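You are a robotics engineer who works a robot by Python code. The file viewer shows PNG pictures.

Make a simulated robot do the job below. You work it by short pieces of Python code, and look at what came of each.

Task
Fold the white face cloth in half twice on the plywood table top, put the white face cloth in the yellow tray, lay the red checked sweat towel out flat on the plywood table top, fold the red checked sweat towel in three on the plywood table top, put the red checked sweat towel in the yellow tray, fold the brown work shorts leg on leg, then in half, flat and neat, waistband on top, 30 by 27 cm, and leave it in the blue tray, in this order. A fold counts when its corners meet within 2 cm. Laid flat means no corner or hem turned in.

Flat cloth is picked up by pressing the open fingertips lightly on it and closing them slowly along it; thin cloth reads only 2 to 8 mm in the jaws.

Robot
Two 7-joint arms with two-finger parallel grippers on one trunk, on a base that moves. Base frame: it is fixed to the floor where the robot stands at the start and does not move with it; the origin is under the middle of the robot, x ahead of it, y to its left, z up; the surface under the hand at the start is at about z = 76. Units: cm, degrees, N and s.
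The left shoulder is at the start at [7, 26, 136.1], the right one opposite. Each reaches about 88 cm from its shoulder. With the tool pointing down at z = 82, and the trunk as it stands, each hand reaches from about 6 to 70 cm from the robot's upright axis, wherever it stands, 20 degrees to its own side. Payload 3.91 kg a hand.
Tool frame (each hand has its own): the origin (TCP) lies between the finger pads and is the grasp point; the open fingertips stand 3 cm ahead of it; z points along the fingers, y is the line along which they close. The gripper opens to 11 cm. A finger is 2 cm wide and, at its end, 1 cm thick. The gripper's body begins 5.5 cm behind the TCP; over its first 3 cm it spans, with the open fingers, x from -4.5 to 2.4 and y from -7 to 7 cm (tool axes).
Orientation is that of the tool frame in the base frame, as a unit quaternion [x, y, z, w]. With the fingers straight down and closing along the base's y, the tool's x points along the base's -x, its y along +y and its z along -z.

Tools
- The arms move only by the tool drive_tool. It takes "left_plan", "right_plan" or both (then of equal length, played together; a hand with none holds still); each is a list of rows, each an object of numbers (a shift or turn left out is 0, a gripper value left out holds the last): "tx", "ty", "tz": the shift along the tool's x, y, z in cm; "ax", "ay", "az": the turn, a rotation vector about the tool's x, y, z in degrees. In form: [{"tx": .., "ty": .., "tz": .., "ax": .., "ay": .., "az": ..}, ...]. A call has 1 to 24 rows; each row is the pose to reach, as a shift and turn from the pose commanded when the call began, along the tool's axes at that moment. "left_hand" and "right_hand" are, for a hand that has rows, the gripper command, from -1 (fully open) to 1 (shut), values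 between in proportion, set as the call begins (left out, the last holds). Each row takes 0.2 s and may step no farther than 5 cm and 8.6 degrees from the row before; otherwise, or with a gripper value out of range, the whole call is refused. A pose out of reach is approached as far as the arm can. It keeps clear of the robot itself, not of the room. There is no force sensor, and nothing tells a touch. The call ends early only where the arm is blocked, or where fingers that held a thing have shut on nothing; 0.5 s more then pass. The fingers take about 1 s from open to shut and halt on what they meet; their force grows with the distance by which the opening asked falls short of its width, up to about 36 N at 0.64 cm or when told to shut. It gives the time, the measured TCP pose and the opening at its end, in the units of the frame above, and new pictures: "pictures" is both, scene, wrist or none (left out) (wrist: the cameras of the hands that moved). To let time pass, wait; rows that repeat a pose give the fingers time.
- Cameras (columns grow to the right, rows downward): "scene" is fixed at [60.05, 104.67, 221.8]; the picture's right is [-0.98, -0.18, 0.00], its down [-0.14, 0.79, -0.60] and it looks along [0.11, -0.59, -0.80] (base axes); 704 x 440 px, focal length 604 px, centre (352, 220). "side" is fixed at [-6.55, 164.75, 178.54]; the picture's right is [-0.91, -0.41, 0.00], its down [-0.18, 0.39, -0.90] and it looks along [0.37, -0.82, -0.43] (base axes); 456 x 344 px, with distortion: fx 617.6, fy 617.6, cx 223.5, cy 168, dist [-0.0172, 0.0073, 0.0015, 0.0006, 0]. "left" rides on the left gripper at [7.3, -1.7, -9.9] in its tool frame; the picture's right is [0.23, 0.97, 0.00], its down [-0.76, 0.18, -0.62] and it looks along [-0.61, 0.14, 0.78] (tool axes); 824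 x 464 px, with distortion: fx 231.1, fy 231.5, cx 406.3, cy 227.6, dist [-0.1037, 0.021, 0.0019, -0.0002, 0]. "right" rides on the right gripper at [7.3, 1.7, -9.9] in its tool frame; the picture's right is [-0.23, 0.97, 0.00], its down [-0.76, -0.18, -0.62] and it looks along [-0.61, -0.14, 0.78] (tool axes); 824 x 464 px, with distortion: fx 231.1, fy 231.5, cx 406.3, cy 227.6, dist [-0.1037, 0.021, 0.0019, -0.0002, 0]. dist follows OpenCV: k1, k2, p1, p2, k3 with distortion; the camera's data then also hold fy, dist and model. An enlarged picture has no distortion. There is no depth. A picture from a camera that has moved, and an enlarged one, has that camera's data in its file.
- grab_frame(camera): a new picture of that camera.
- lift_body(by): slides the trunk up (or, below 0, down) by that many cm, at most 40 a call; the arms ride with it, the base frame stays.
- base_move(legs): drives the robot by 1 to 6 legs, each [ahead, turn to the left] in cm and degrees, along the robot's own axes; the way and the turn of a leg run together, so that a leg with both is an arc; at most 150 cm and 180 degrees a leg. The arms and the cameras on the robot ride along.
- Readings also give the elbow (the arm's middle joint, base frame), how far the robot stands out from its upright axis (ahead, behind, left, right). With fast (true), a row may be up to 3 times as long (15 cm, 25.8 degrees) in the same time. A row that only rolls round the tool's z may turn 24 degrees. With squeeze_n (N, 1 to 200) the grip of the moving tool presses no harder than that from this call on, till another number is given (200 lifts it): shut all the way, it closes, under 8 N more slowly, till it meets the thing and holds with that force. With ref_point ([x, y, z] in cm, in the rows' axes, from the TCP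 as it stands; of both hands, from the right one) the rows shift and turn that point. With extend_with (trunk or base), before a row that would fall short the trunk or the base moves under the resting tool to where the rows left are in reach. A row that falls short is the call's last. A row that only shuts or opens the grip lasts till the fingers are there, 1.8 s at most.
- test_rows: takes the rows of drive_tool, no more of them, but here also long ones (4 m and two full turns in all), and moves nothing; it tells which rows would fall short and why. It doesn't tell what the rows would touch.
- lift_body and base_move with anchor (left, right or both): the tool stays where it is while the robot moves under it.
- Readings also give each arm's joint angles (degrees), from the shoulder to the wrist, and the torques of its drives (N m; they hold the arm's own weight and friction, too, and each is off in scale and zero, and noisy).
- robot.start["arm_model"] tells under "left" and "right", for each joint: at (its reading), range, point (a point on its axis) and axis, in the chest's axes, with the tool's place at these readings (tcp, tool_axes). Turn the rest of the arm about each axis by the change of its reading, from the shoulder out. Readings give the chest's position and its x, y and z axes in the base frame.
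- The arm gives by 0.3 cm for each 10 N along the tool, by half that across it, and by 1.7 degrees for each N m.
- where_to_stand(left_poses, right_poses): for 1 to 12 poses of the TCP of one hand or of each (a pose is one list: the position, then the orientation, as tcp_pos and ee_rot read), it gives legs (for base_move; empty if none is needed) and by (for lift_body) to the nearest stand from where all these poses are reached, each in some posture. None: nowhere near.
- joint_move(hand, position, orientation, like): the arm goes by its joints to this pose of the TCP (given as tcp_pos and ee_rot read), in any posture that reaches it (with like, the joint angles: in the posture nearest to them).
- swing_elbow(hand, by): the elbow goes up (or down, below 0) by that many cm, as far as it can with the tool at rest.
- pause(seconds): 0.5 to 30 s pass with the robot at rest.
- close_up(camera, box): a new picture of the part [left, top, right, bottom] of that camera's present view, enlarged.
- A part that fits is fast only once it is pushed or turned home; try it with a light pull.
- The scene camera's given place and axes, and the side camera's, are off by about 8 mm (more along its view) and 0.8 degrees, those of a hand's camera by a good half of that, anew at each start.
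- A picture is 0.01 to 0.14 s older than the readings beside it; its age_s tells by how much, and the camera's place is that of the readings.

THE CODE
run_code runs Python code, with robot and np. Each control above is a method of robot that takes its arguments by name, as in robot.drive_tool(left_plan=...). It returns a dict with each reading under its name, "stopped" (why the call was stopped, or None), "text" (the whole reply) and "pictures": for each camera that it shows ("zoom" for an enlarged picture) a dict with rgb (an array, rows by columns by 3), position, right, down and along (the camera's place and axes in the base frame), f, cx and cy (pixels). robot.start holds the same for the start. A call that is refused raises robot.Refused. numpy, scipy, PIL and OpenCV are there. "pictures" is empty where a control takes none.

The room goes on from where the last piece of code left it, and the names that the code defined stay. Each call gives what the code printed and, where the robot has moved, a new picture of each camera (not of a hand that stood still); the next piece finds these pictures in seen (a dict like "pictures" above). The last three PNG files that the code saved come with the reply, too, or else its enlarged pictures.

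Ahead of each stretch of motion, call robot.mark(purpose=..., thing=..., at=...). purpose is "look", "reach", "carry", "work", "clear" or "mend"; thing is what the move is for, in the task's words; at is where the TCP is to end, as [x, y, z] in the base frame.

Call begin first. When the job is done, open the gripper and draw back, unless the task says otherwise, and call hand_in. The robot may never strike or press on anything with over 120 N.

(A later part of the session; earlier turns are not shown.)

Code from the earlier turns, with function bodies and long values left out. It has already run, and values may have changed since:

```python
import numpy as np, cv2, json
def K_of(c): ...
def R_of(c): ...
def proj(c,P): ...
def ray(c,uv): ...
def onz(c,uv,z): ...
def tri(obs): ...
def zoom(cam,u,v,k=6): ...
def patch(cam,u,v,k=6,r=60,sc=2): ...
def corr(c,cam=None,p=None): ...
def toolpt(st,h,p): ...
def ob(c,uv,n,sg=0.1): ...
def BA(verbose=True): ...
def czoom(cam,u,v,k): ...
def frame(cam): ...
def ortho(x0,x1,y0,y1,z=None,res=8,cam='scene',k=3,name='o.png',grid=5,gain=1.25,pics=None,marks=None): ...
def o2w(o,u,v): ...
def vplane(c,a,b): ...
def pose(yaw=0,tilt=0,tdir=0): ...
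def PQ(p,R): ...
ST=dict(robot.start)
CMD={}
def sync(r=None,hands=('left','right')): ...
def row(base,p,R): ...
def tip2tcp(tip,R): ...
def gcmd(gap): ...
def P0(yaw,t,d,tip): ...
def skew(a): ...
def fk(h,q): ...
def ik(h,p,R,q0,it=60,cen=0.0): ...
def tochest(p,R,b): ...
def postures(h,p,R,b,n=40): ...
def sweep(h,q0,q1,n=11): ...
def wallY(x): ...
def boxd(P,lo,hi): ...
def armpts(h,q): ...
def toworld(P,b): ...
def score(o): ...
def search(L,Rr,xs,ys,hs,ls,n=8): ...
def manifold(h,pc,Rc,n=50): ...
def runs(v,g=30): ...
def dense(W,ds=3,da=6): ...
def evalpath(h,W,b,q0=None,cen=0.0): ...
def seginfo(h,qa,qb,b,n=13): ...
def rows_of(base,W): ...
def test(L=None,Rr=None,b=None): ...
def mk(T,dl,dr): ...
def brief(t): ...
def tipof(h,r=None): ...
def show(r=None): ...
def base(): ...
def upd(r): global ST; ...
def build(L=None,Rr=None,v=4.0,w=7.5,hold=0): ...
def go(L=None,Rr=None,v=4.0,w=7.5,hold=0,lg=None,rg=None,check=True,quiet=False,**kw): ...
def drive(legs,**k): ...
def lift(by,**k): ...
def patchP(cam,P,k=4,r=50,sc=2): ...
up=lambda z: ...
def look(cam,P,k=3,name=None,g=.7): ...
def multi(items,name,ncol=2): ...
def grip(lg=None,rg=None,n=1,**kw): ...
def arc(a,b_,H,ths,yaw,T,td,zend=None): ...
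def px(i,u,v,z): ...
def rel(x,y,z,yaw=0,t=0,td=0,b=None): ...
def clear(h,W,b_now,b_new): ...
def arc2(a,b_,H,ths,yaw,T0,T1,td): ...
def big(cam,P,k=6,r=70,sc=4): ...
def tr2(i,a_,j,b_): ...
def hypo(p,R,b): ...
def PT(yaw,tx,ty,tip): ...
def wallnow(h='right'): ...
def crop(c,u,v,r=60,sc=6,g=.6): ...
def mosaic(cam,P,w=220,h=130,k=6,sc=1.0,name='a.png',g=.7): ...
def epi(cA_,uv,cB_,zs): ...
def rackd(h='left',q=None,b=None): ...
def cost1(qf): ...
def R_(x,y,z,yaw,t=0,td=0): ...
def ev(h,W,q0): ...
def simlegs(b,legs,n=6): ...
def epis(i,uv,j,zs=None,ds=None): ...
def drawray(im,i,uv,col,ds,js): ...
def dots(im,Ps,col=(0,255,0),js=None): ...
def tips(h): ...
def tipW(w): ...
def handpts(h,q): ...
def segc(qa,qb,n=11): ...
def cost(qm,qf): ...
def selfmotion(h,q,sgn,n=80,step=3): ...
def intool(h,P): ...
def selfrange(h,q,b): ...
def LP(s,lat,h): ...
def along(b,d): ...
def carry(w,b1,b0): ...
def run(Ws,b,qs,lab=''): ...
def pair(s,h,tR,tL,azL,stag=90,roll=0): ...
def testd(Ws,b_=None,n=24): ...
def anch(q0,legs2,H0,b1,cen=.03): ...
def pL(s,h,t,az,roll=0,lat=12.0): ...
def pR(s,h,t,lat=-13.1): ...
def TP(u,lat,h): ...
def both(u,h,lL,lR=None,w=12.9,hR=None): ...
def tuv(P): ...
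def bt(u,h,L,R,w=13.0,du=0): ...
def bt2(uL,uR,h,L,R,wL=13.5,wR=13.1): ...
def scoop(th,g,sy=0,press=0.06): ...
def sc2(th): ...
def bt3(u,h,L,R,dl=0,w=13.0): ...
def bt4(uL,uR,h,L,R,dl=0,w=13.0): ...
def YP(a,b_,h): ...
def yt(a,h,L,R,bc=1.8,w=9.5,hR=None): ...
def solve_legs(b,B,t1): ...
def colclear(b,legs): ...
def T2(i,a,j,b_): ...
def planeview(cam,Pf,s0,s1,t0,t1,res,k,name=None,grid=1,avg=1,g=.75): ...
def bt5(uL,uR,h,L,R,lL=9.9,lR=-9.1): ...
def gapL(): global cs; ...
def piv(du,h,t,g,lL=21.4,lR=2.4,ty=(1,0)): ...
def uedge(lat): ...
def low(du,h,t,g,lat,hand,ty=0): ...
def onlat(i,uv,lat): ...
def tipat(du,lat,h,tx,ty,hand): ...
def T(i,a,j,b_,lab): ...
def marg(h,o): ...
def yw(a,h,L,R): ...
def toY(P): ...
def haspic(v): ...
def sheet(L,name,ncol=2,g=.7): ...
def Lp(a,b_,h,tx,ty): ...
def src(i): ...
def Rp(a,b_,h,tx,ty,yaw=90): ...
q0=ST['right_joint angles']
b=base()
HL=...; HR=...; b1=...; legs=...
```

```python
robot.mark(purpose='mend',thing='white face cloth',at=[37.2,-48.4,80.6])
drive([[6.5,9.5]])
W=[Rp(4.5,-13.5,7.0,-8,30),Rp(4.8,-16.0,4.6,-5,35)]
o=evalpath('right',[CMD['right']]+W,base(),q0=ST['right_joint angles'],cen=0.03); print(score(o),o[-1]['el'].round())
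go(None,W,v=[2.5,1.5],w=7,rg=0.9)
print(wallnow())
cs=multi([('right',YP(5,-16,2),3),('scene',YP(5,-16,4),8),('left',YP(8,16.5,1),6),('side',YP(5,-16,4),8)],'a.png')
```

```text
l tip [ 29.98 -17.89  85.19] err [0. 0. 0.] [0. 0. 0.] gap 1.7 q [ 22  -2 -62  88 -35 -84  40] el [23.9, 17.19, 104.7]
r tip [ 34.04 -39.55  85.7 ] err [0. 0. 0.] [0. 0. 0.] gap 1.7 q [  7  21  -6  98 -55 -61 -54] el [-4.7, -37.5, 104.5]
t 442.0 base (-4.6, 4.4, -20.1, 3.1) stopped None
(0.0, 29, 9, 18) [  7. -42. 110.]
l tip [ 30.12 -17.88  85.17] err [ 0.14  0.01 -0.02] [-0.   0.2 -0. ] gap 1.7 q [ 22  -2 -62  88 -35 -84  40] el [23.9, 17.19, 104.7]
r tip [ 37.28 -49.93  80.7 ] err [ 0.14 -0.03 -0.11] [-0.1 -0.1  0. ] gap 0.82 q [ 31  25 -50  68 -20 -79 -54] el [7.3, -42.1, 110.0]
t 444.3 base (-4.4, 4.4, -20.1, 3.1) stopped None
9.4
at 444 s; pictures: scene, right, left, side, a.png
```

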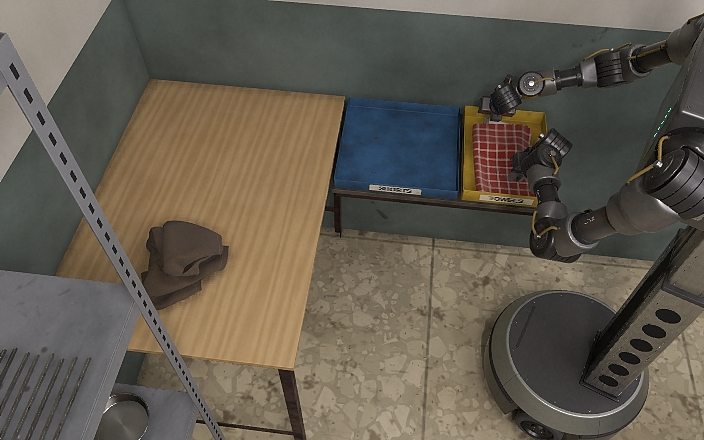

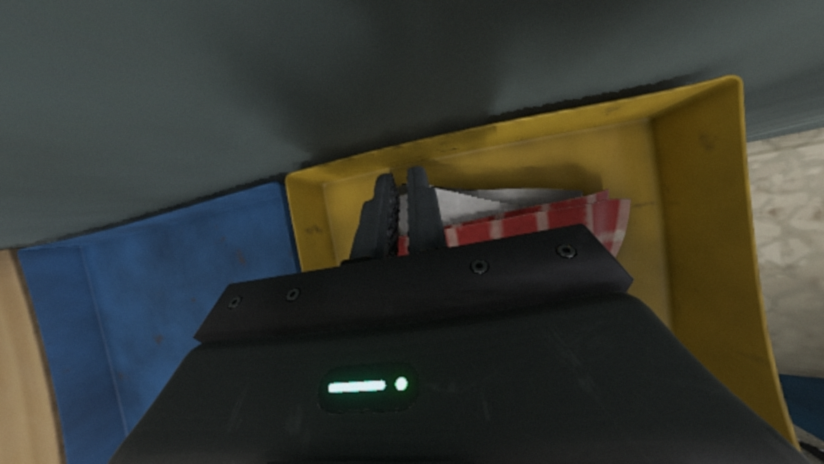

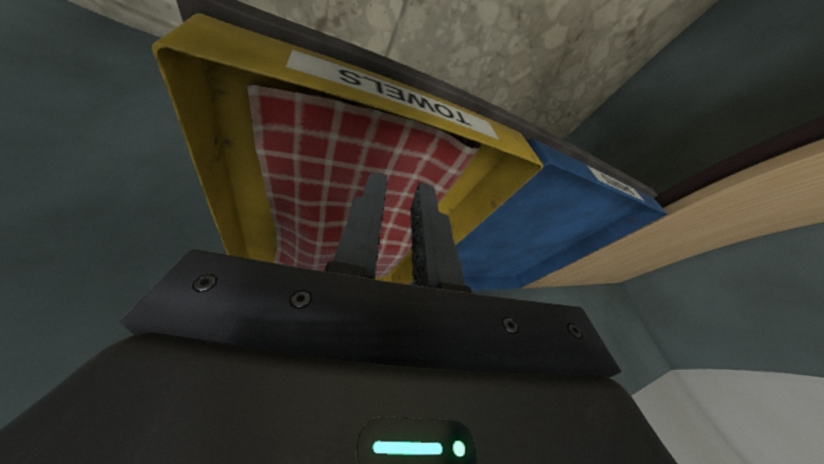

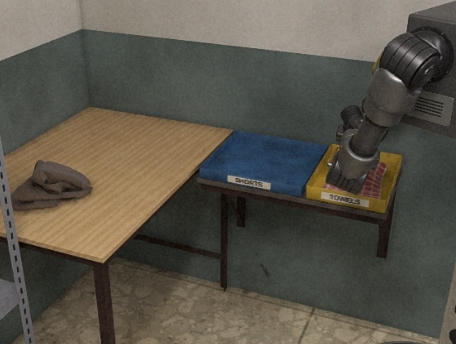

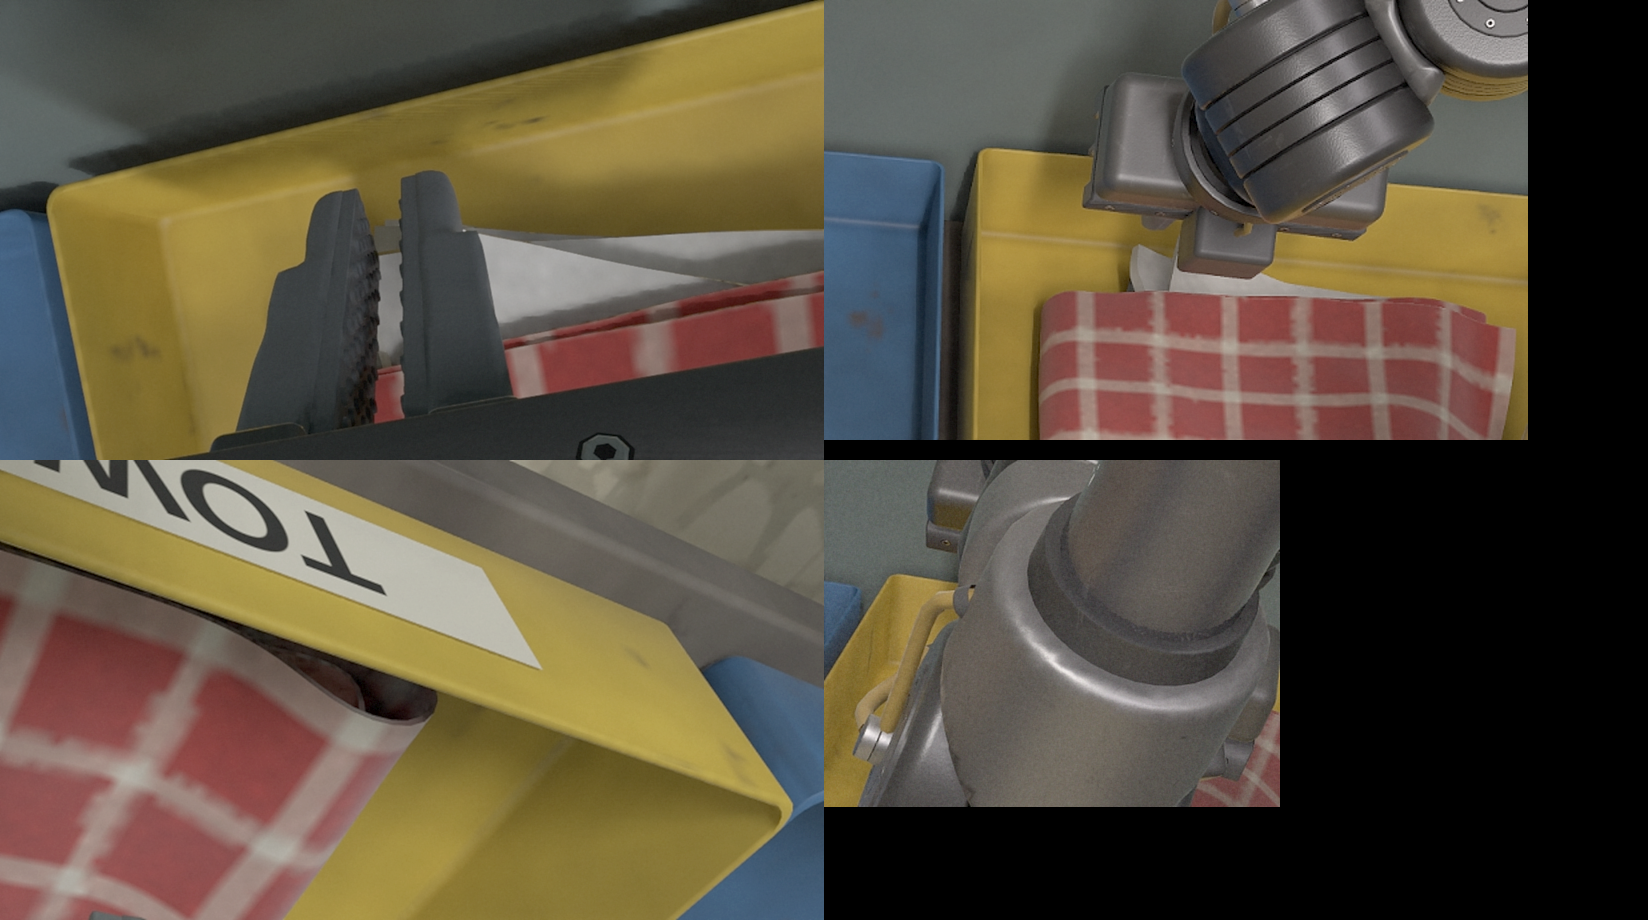

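```python
def onb(c,uv,bv):
    o=toY(c['position']); d=toY(c['position']+ray(c,uv))-o; return (o+d*(bv-o[1])/d[1]).round(2)
for uv in [(362,240),(436,243),(358,252),(330,210)]: print(onb(cs[2],uv,16.2),onb(cs[2],uv,16.6))
W=[Rp(4.65,-15.9,3.2,0,35),Rp(4.75,-16.1,1.65,4,35)]
o=evalpath('right',[CMD['right']]+W,base(),q0=ST['right_joint angles'],cen=0.03); print(score(o),o[-1]['el'].round())
robot.mark(purpose='mend',thing='white face cloth',at=[float(x) for x in W[-1][0]])
go(None,W,v=[0.9,0.5],w=3,hold=10)
cs=multi([('right',YP(3,-16,2),3),('scene',YP(4,-16,3),10)],'a.png')
```

```text
[ 7.61 16.2   0.7 ] [ 7.01 16.6   1.44]
[ 9.68 16.2  -0.04] [ 9.   16.6   0.74]
[ 7.35 16.2   1.13] [ 6.76 16.6   1.86]
[ 7.13 16.2   0.05] [ 6.55 16.6   0.82]
(0.0, 35, 9, 17) [ 12. -39. 110.]
l tip [ 30.08 -17.83  85.2 ] err [0.1  0.06 0.01] [-0.   0.2 -0. ] gap 1.7 q [ 22  -2 -62  88 -35 -84  40] el [23.9, 17.19, 104.7]
r tip [ 37.2  -49.94  77.99] err [0.12 0.06 0.14] [-0.1  0.3 -0. ] gap 0.82 q [ 36  18 -50  50 -21 -78 -58] el [11.8, -38.8, 110.5]
t 447.4 base (-4.5, 4.5, -20.1, 3.1) stopped None
at 447 s; pictures: scene, right, side, a.png
```

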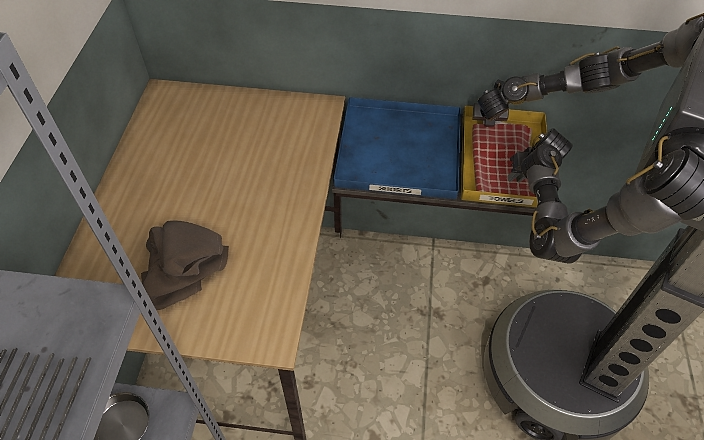

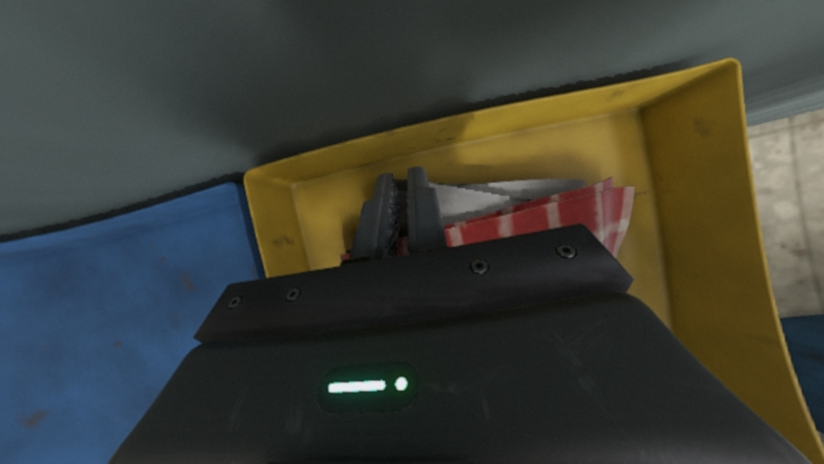

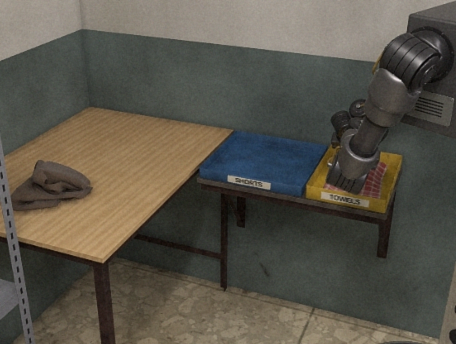

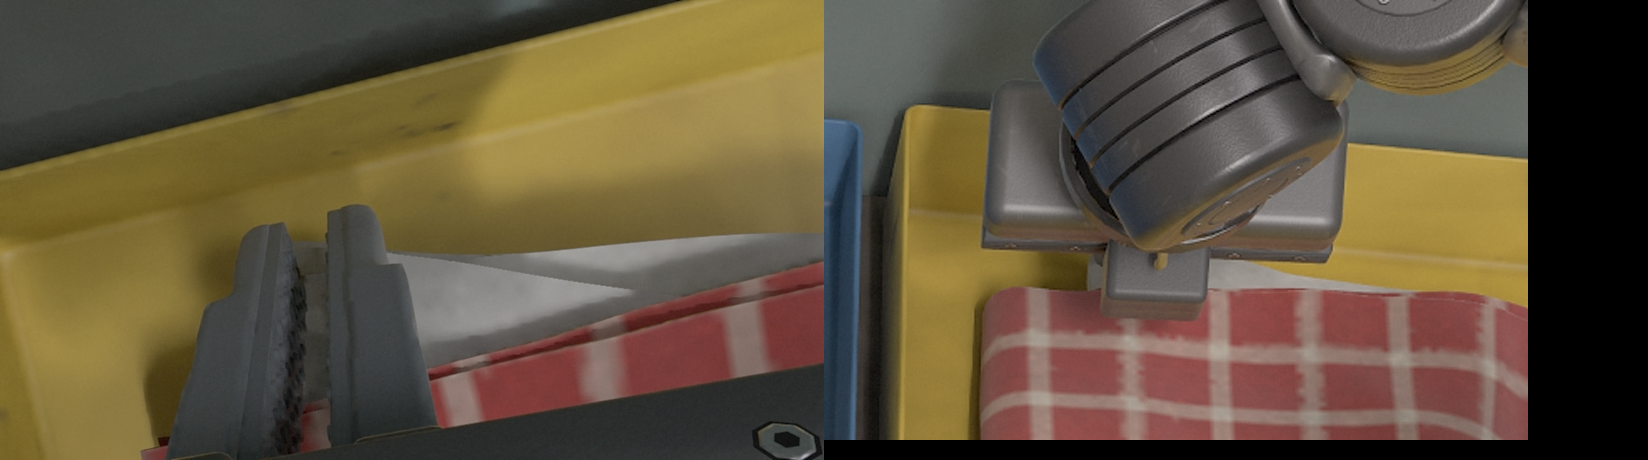

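```python
cP=mosaic('right',YP(5,-15.5,1.5),w=60,h=50,k=6,sc=2.5,name=None)
W=[Rp(4.7,-15.9,2.4,5,35),Rp(4.3,-15.3,4.3,9,35)]
o=evalpath('right',[CMD['right']]+W,base(),q0=ST['right_joint angles'],cen=0.03); print(score(o),o[-1]['el'].round())
go(None,W[:1],v=0.5,w=3,quiet=True)
go(None,W[1:],v=1.0,w=3,rg=2.3)
cQ=mosaic('right',YP(5,-15.5,2),w=60,h=50,k=6,sc=2.5,name=None)
d4=mosaic('scene',YP(5,-16,2),w=37,h=31,k=6,sc=4,name=None)
cs=sheet([cP,cQ,d4],'a.png',g=.6)
```

```text
(0.0, 28, 9, 17) [ 12. -38. 111.]
l tip [ 30.11 -17.89  85.18] err [ 0.13  0.   -0.01] [-0.   0.2 -0. ] gap 1.7 q [ 22  -2 -62  88 -35 -84  40] el [23.9, 17.19, 104.7]
r tip [ 36.74 -49.25  80.44] err [ 0.14 -0.05 -0.05] [ 0.2  0.2 -0.1] gap 2.31 q [ 36  16 -43  53 -26 -87 -59] el [12.1, -38.4, 110.5]
t 449.3 base (-4.4, 4.4, -20.1, 3.1) stopped None
at 449 s; pictures: scene, right, side, a.png
```

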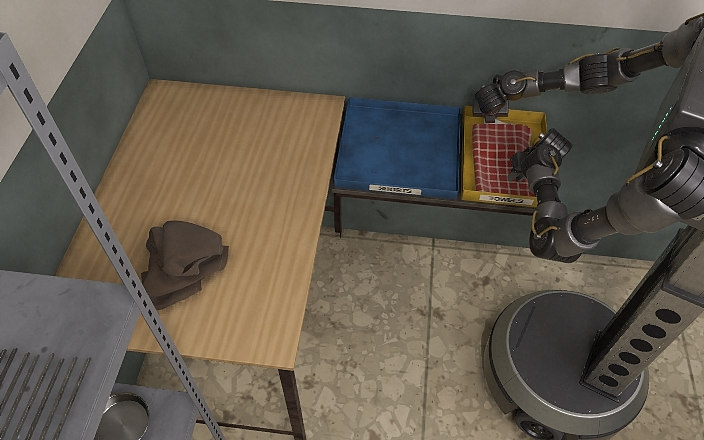

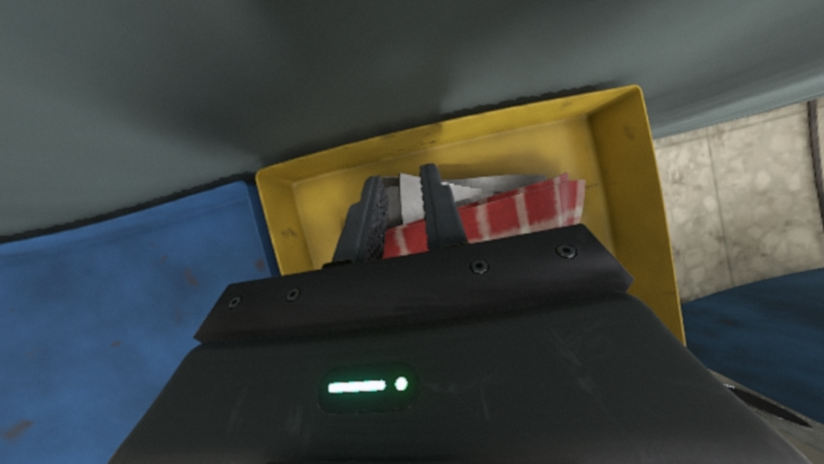

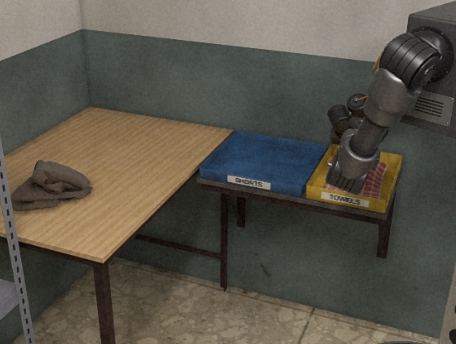

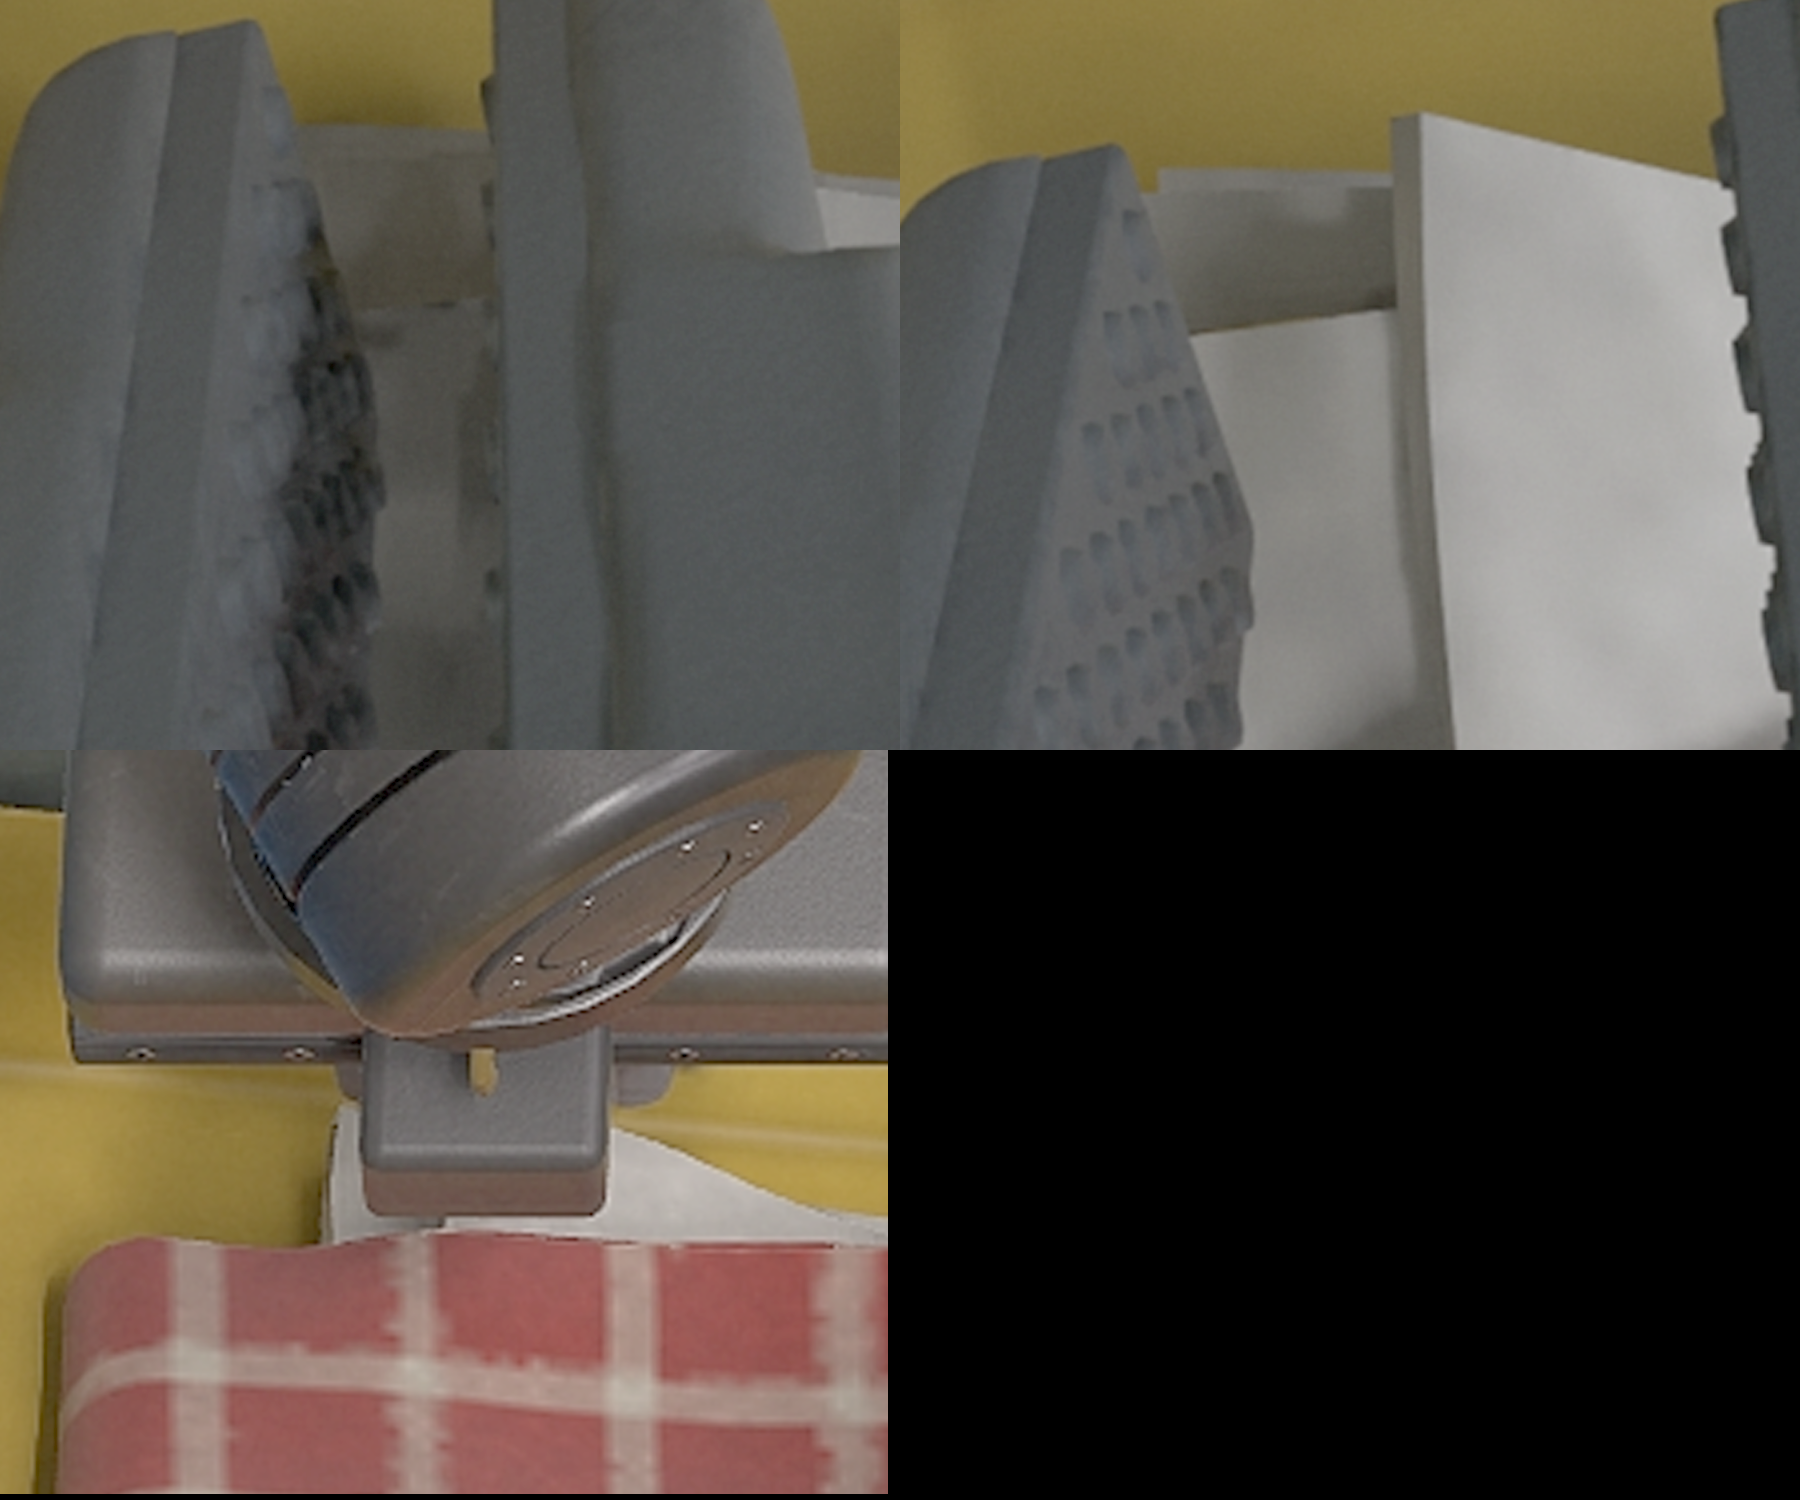

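```python
def onh(c,uv,h): return toY(onz(c,uv,76.2+h)).round(2)
for h in (2.2,2.6,3.0): print('top',h,onh(cQ,(1407-900,116),h))
for h in (1.6,2.0,2.5): print('2nd edge',h,onh(cQ,(1195-900,335),h),'2nd corner (scene)',onh(d4,(336,1108-750),h))
print('4th',onh(cQ,(1160-900,170),0.45))
print('pressed: top edge',onh(cP,(462,450),1.3),'2nd edge',onh(cP,(420,308),1.1))
print(toY(tipof('right')),toY(cQ['position']))
d6=mosaic('side',YP(5,-16,2),w=37,h=31,k=6,sc=3,name='b.png')
```

```text
top 2.2 [  4.44 -16.59   2.2 ]
top 2.6 [  4.46 -16.52   2.6 ]
top 3.0 [  4.48 -16.45   3.  ]
2nd edge 1.6 [  5.68 -15.92   1.6 ] 2nd corner (scene) [  6.45 -16.51   1.6 ]
2nd edge 2.0 [  5.67 -15.86   2.  ] 2nd corner (scene) [  6.52 -16.08   2.  ]
2nd edge 2.5 [  5.66 -15.8    2.5 ] 2nd corner (scene) [  6.61 -15.55   2.5 ]
4th [  5.67 -16.94   0.45]
pressed: top edge [  5.03 -15.19   1.3 ] 2nd edge [  5.08 -15.85   1.1 ]
[  4.43 -15.34   4.24] [  5.32 -13.68  18.79]
at 449 s; pictures: b.png
```

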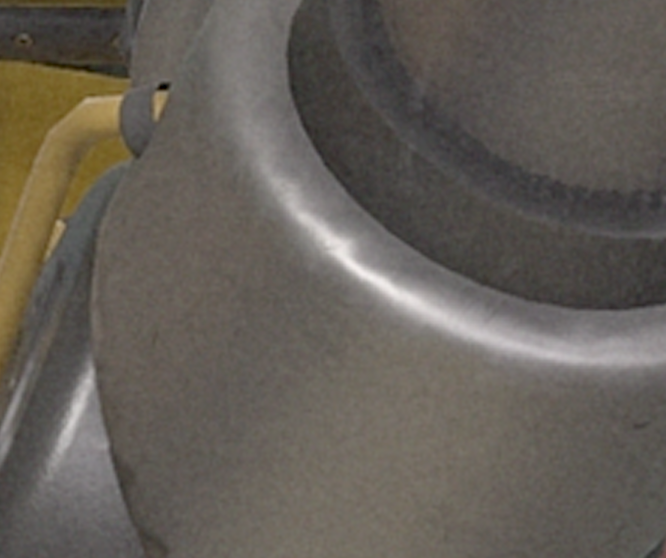

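```python
def shear(aA,hA,g,diff,bc=-16.1,ty=34):
    lo,hi=0,30
    for _ in range(25):
        tx=(lo+hi)/2; R=Rp(0,0,0,tx,ty)[1]; ey=R.apply([0,1,0]); ey=ey*np.sign(ey[0])
        if -ey[2]*g<diff: lo=tx
        else: hi=tx
    tip=YP(aA,bc,hA)-ey*g/2
    w=(tip2tcp(tip,R),R)
    pts=np.array([toY(w[0]+R.apply([x,y,-5.5])) for x in(-2.6,2.4) for y in np.linspace(-7,7,29)])
    near=pts[np.abs(pts[:,0]-13.3)<0.6]
    return w,round(tx,1),(near[:,2].min().round(2) if len(near) else None),pts[:,2].min().round(2)
for g,aA in((2.6,5.75),(2.2,5.55),(1.8,5.35)):
    w,tx,nr,mn=shear(aA,1.47,g,0.42); print(g,tx,nr,mn,toY(tipW(w)).round(2),score(evalpath('right',[CMD['right'],w],base(),q0=ST['right_joint angles'],cen=0.03)))
```

```text
2.6 8.5 8.83 6.08 [  4.47 -16.04   1.68] (0.0, 28, 9, 17)
2.2 10.3 5.83 5.83 [  4.47 -16.04   1.68] (0.0, 28, 9, 17)
1.8 13.0 5.47 5.47 [  4.48 -16.04   1.68] (0.0, 28, 9, 16)
at 449 s; pictures: none, as the robot has not moved
```

```python
S0=shear(5.75,1.47,2.6,0.42)[0]; S1=shear(5.55,1.47,2.2,0.42)[0]; S2=shear(5.35,1.47,1.8,0.42)[0]
robot.mark(purpose='mend',thing='white face cloth',at=[float(x) for x in S2[0]])
go(None,[(S0[0]+np.array([0,0.15,1.3]),S0[1]),S0],v=[0.9,0.45],w=3,rg=2.6)
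e0=mosaic('right',YP(4.3,-15.5,1.5),w=80,h=50,k=6,sc=1.8,name=None)
go(None,[S1],v=0.3,w=1,rg=2.2,squeeze_n=7)
e1=mosaic('right',YP(4.3,-15.5,1.5),w=80,h=50,k=6,sc=1.8,name=None)
cs=sheet([e0,e1],'a.png',g=.55)
```

```text
l tip [ 30.08 -17.83  85.2 ] err [0.1  0.06 0.01] [-0.   0.2 -0. ] gap 1.7 q [ 22  -2 -62  88 -35 -84  40] el [23.9, 17.19, 104.7]
r tip [ 36.94 -49.91  78.01] err [0.15 0.04 0.12] [-0.3  0.3 -0.2] gap 2.6 q [ 38  15 -47  44 -23 -79 -60] el [13.5, -37.7, 111.0]
t 450.5 base (-4.5, 4.5, -20.1, 3.1) stopped None
l tip [ 30.11 -17.84  85.18] err [ 0.13  0.05 -0.01] [-0.   0.2 -0. ] gap 1.7 q [ 22  -2 -62  88 -35 -84  40] el [23.9, 17.19, 104.7]
r tip [ 36.94 -49.94  78.  ] err [0.13 0.01 0.12] [-0.1 -0.1 -0.1] gap 2.06 q [ 38  14 -47  42 -23 -80 -61] el [14.2, -37.3, 111.3]
t 451.3 base (-4.4, 4.5, -20.1, 3.1) stopped None
at 451 s; pictures: scene, right, side, a.png
```

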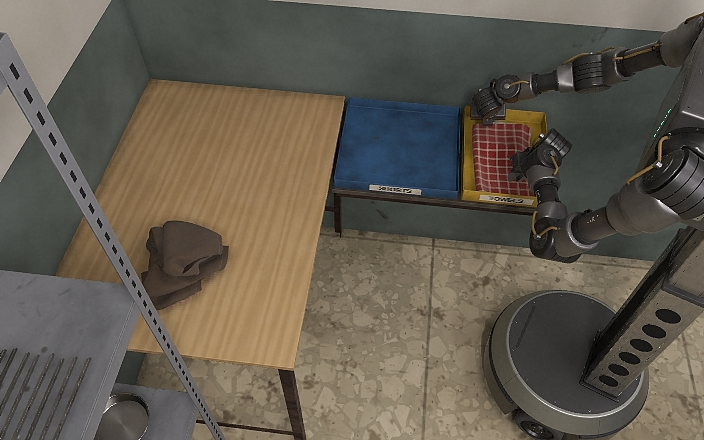

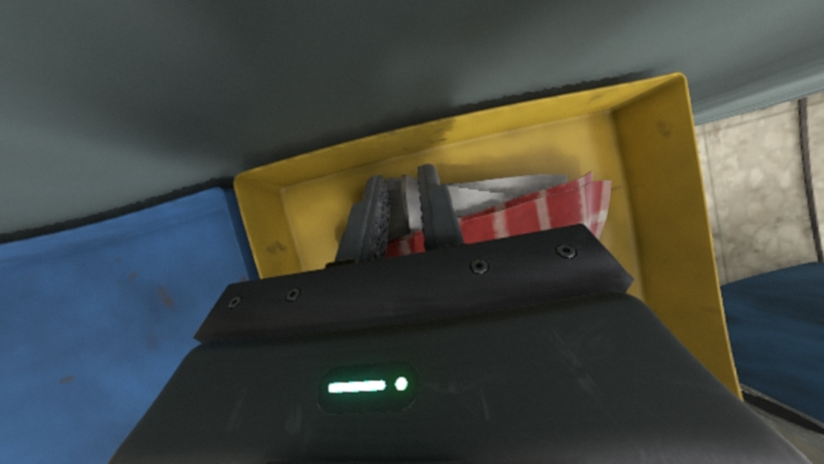

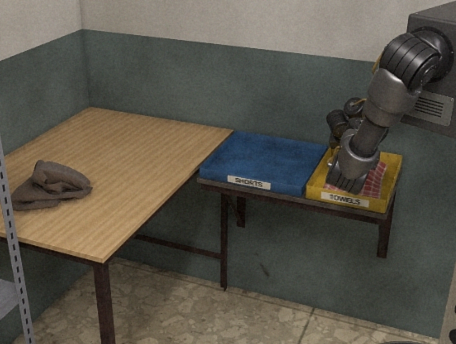

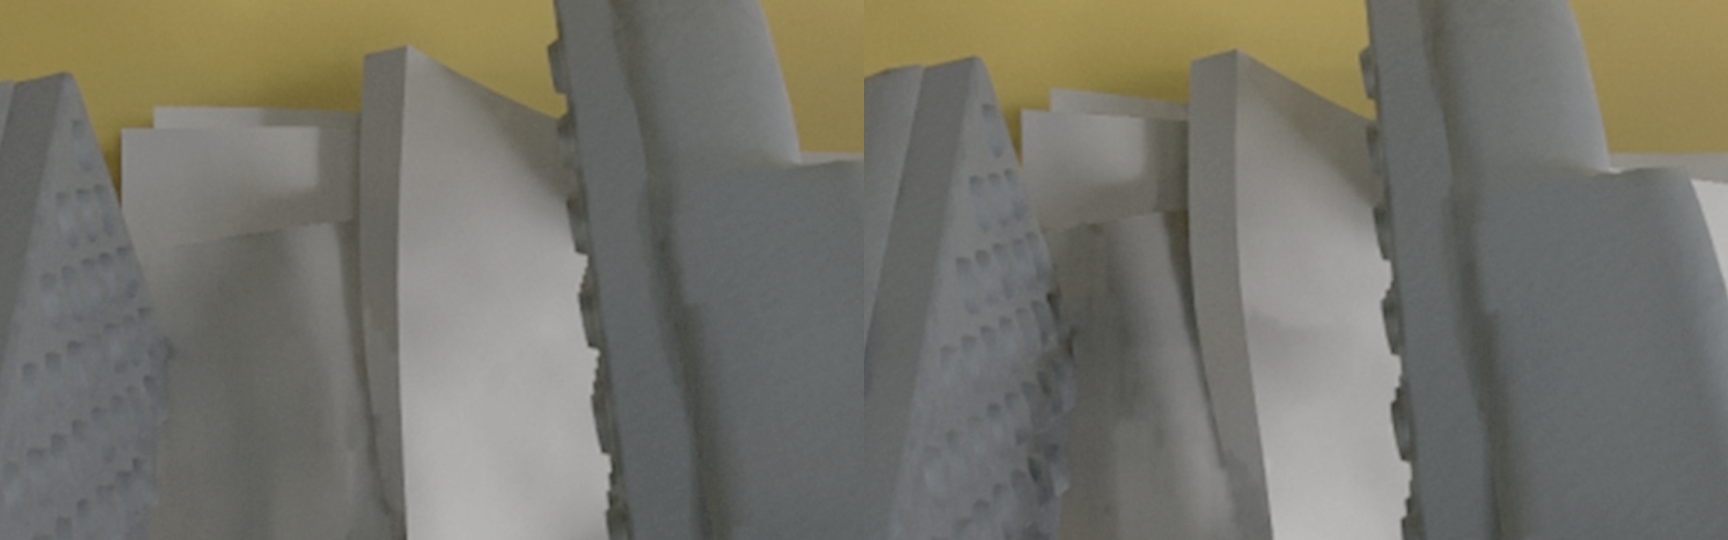

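```python
w,tx,nr,mn=shear(5.48,1.52,2.06,0.62); print(tx,nr,mn)
go(None,[w],v=0.3,w=1.2)
e2=mosaic('right',YP(4.3,-15.5,1.5),w=80,h=50,k=6,sc=1.8,name=None)
cs=sheet([e1,e2],'a.png',g=.55)
```

```text
17.2 5.01 5.01
l tip [ 30.12 -17.84  85.19] err [0.14 0.05 0.  ] [-0.   0.2 -0. ] gap 1.7 q [ 22  -2 -62  88 -35 -84  40] el [23.9, 17.19, 104.7]
r tip [ 37.   -49.91  78.11] err [0.17 0.01 0.07] [-0.3  0.1 -0.1] gap 2.04 q [ 45   7 -48  23 -20 -77 -67] el [18.8, -34.1, 113.8]
t 452.7 base (-4.4, 4.5, -20.1, 3.1) stopped None
at 453 s; pictures: scene, right, side, a.png
```

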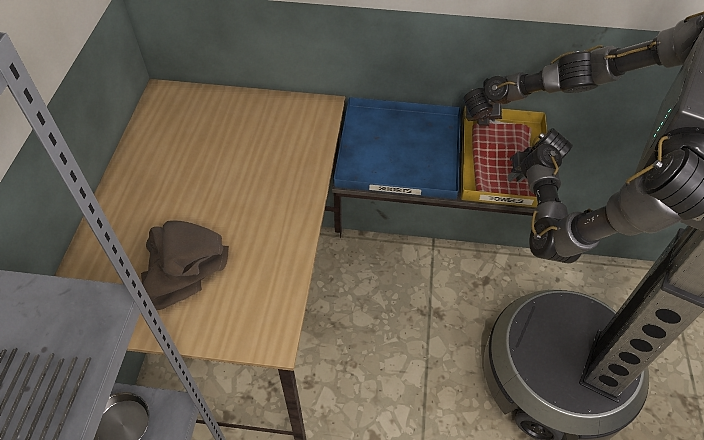

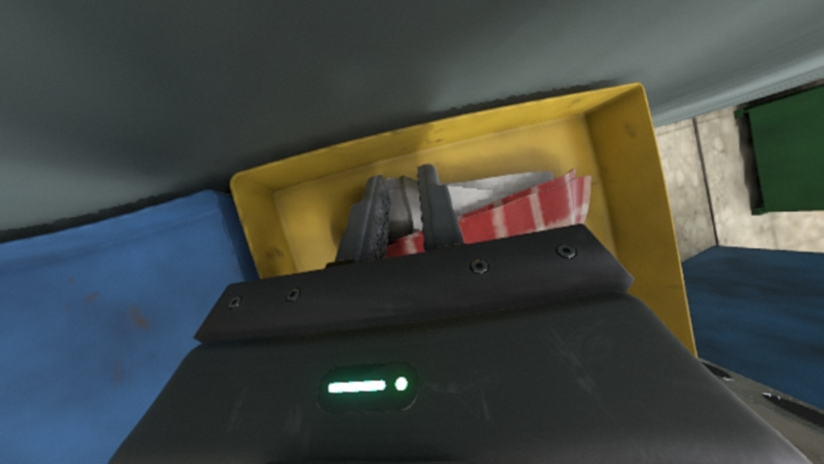

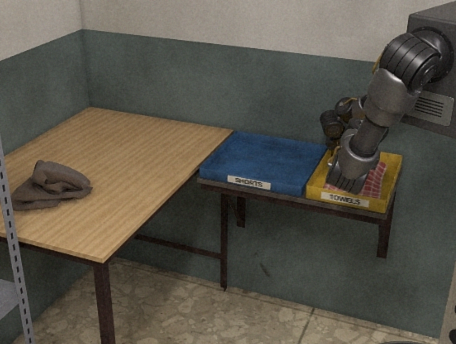

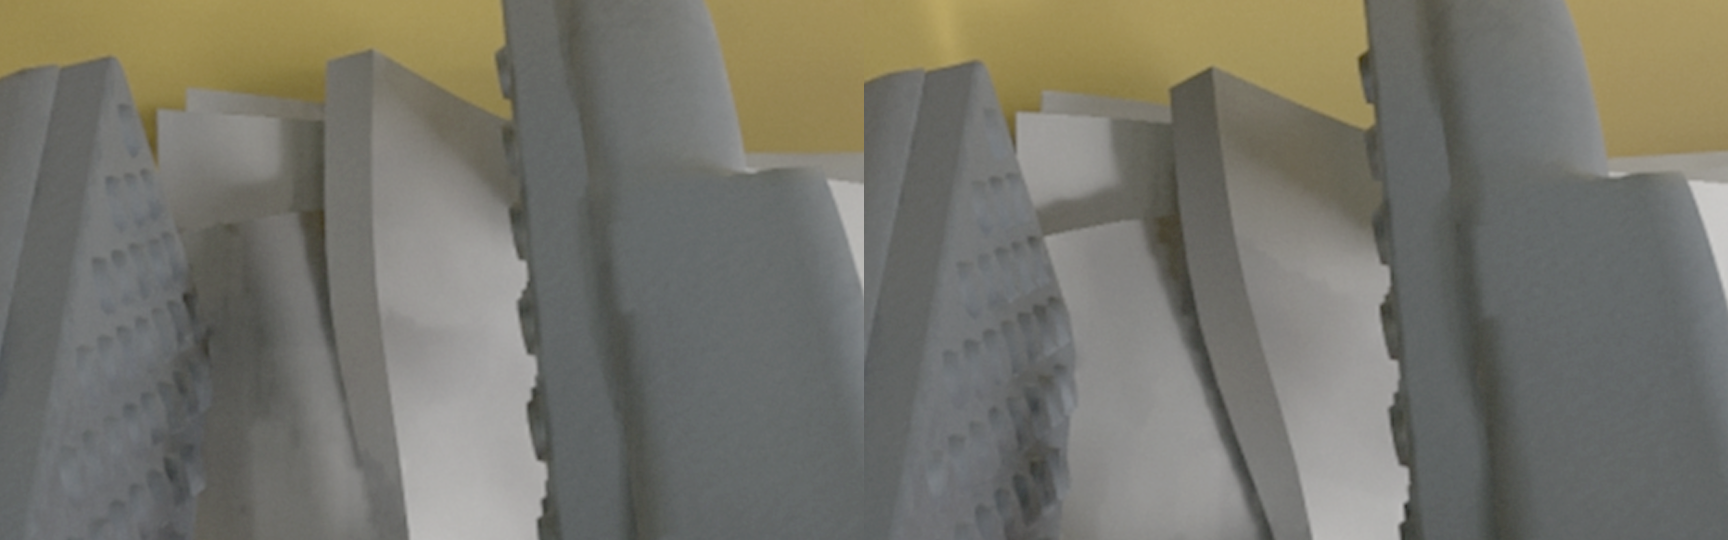

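```python
robot.mark(purpose='clear',thing='white face cloth',at=[40,-45,86])
w0=CMD['right']
W=[(w0[0]+np.array([0,0.1,0.7]),w0[1]),Rp(4.9,-15.2,4.2,12,34),Rp(8.5,-12.5,7.0,0,31)]
o=evalpath('right',[CMD['right']]+W,base(),q0=ST['right_joint angles'],cen=0.03); print(score(o),o[-1]['el'].round())
go(None,W,v=[0.35,1.0,2.0],w=4)
cQ=mosaic('right',YP(5,-15.5,2),w=60,h=50,k=6,sc=2.5,name=None)
d4=mosaic('scene',YP(5,-16,2),w=37,h=31,k=6,sc=4,name=None)
cs=sheet([cQ,d4],'a.png',g=.6)
```

```text
(0.0, 23, 9, 16) [ 12. -39. 111.]
l tip [ 30.13 -17.87  85.17] err [ 0.15  0.02 -0.02] [-0.   0.2 -0. ] gap 1.7 q [ 22  -2 -62  88 -35 -84  40] el [23.9, 17.19, 104.7]
r tip [ 40.82 -46.19  83.1 ] err [ 0.14  0.07 -0.11] [-0.3  0.1 -0.1] gap 2.04 q [ 35  16 -40  61 -30 -86 -55] el [11.9, -38.4, 110.4]
t 454.7 base (-4.4, 4.5, -20.1, 3.1) stopped None
at 455 s; pictures: scene, right, side, a.png
```

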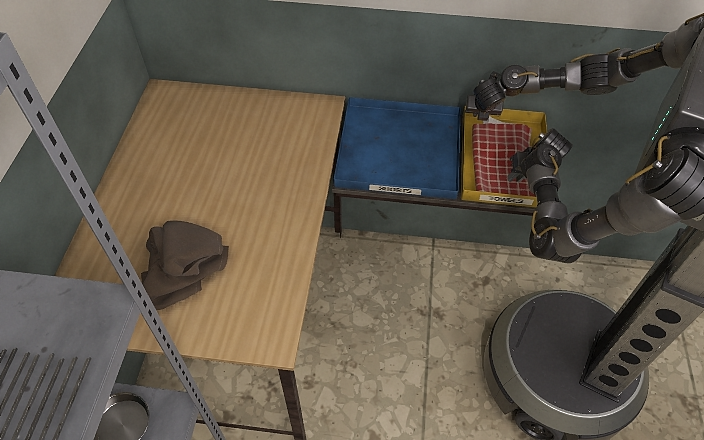

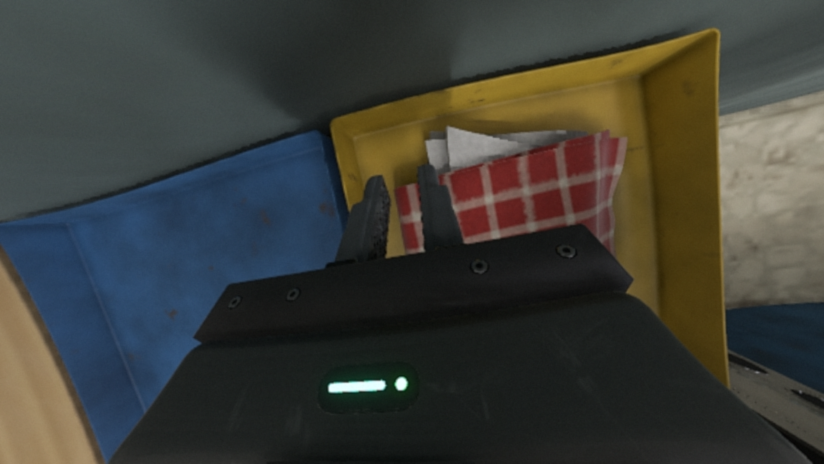

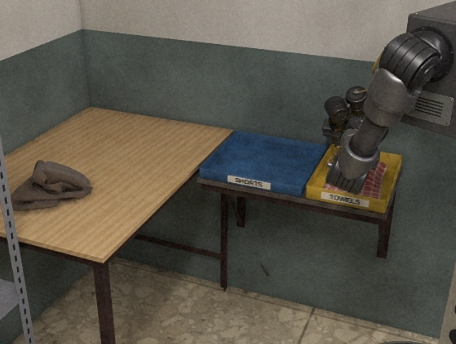

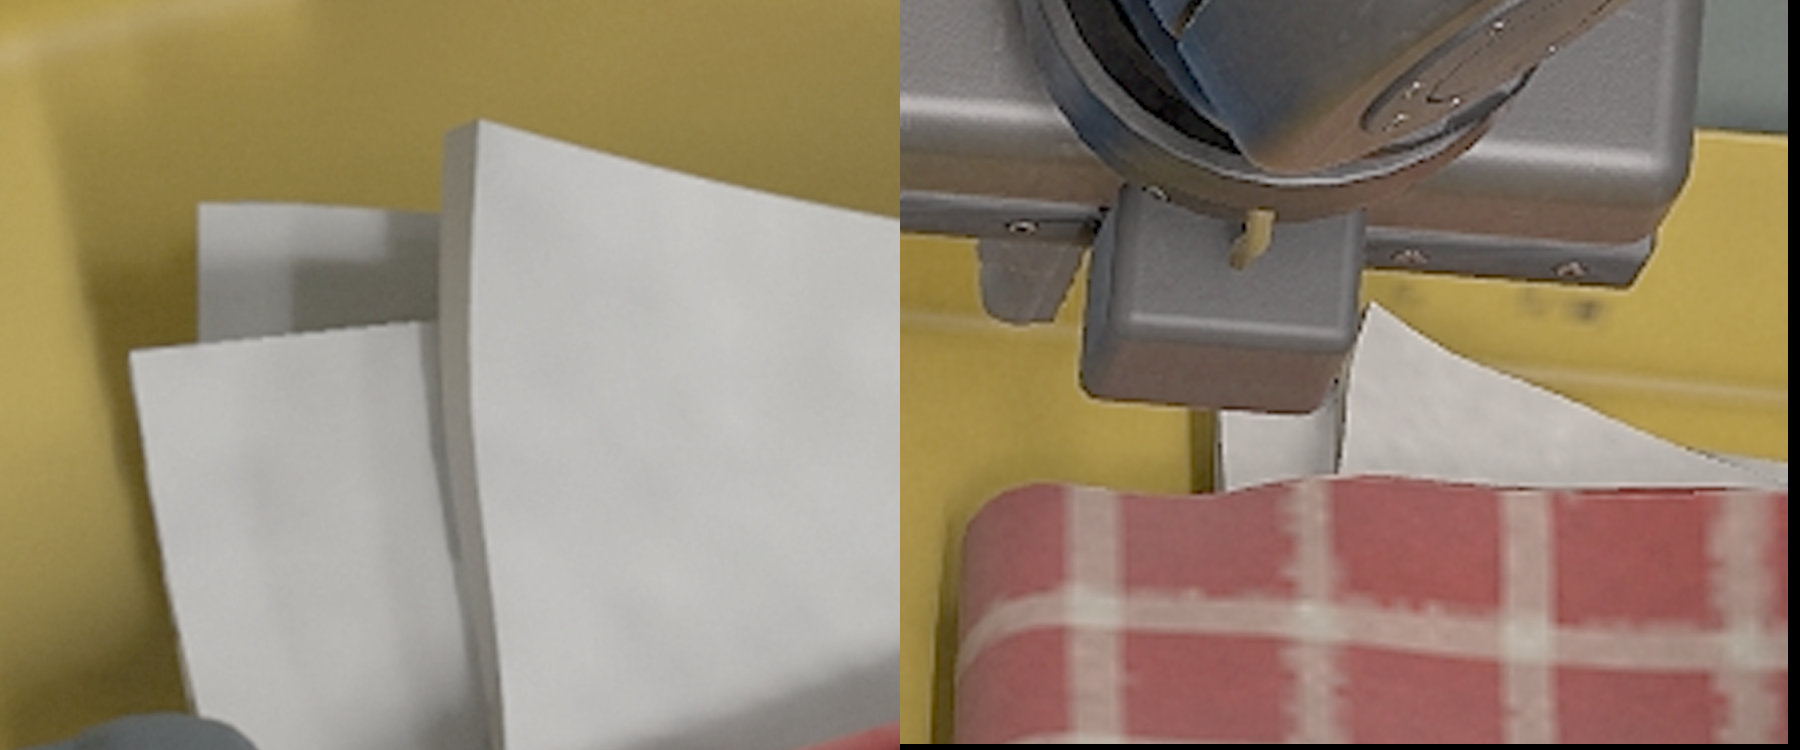

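```python
P,e=tri([(cQ,(462,126)),(d4,(1367-900,305))]); print(toY(P).round(2),np.round(e,2))
for h in (1.5,2.0,2.5): print(h,onh(cQ,(130,352),h))
print(onh(cQ,(198,203),1.0)); print(toY(cQ['position']))
print([onh(d4,(1215-900,v),1.8) for v in (415,490)],[onh(d4,(1340-900,470),h) for h in (2.2,2.6)])
```

```text
[  4.82 -16.51   2.84] [0.01 0.01]
1.5 [  6.62 -16.12   1.5 ]
2.0 [  6.63 -16.01   2.  ]
2.5 [  6.65 -15.89   2.5 ]
[  6.07 -16.93   1.  ]
[  7.27 -11.62  21.49]
[array([  6.78, -15.1 ,   1.8 ]), array([  6.79, -13.59,   1.8 ])] [array([  5.11, -13.8 ,   2.2 ]), array([  5.19, -13.38,   2.6 ])]
at 455 s; pictures: none, as the robot has not moved
```

```python
b=base(); qs=[ST['left_joint angles'],ST['right_joint angles']]
BT=(68,7,0,b[3])
HL=carry(PT(270,-15,5,[106,27,104]),BT,b); HR=carry(PT(90,-15,-3,[116,-4,98]),BT,b)
Wm=(PT(260,-14,14,[31,-8,95]),PT(80,-6,20,[39,-36,92]))
q1=run([(CMD['left'],CMD['right']),Wm,(HL,HR)],b,qs); print(testd([Wm,(HL,HR)]))
for t1 in (30,36,42):
    legs=solve_legs(b,BT,t1); P=simlegs(b,legs,8)
    print(legs,colclear(b,legs),'min y',round(min(p[1] for p in P),1),'rack',min(rackd('left',q1[0],p) for p in P),'wall',min(round(float((lambda w:(w[:,1]-wallY(w[:,0])).min())(toworld(armpts('right',q1[1])[0],p))),1) for p in P))
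```

```text
l (3.2, 0, 38, 5) [   1  -23   32  143  -43 -115  -95] el [  9.  13. 104.] rack 78.0
 r (0.0, 3, 12, 8) [  11   -7  -16  114  -13 -112  -62] el [  5. -21. 103.] rack 
every row is in reach
[[21.8, 30], [51.2, -9.9]] 7.4 min y 2.0 rack 18.0 wall 32.4
[[43.9, 36], [29.6, -15.9]] 3.1 min y 0.3 rack 18.0 wall 31.0
[[66.2, 42], [7.9, -21.9]] 2.1 min y -1.0 rack 17.6 wall 29.6
at 455 s; pictures: scene, side
```

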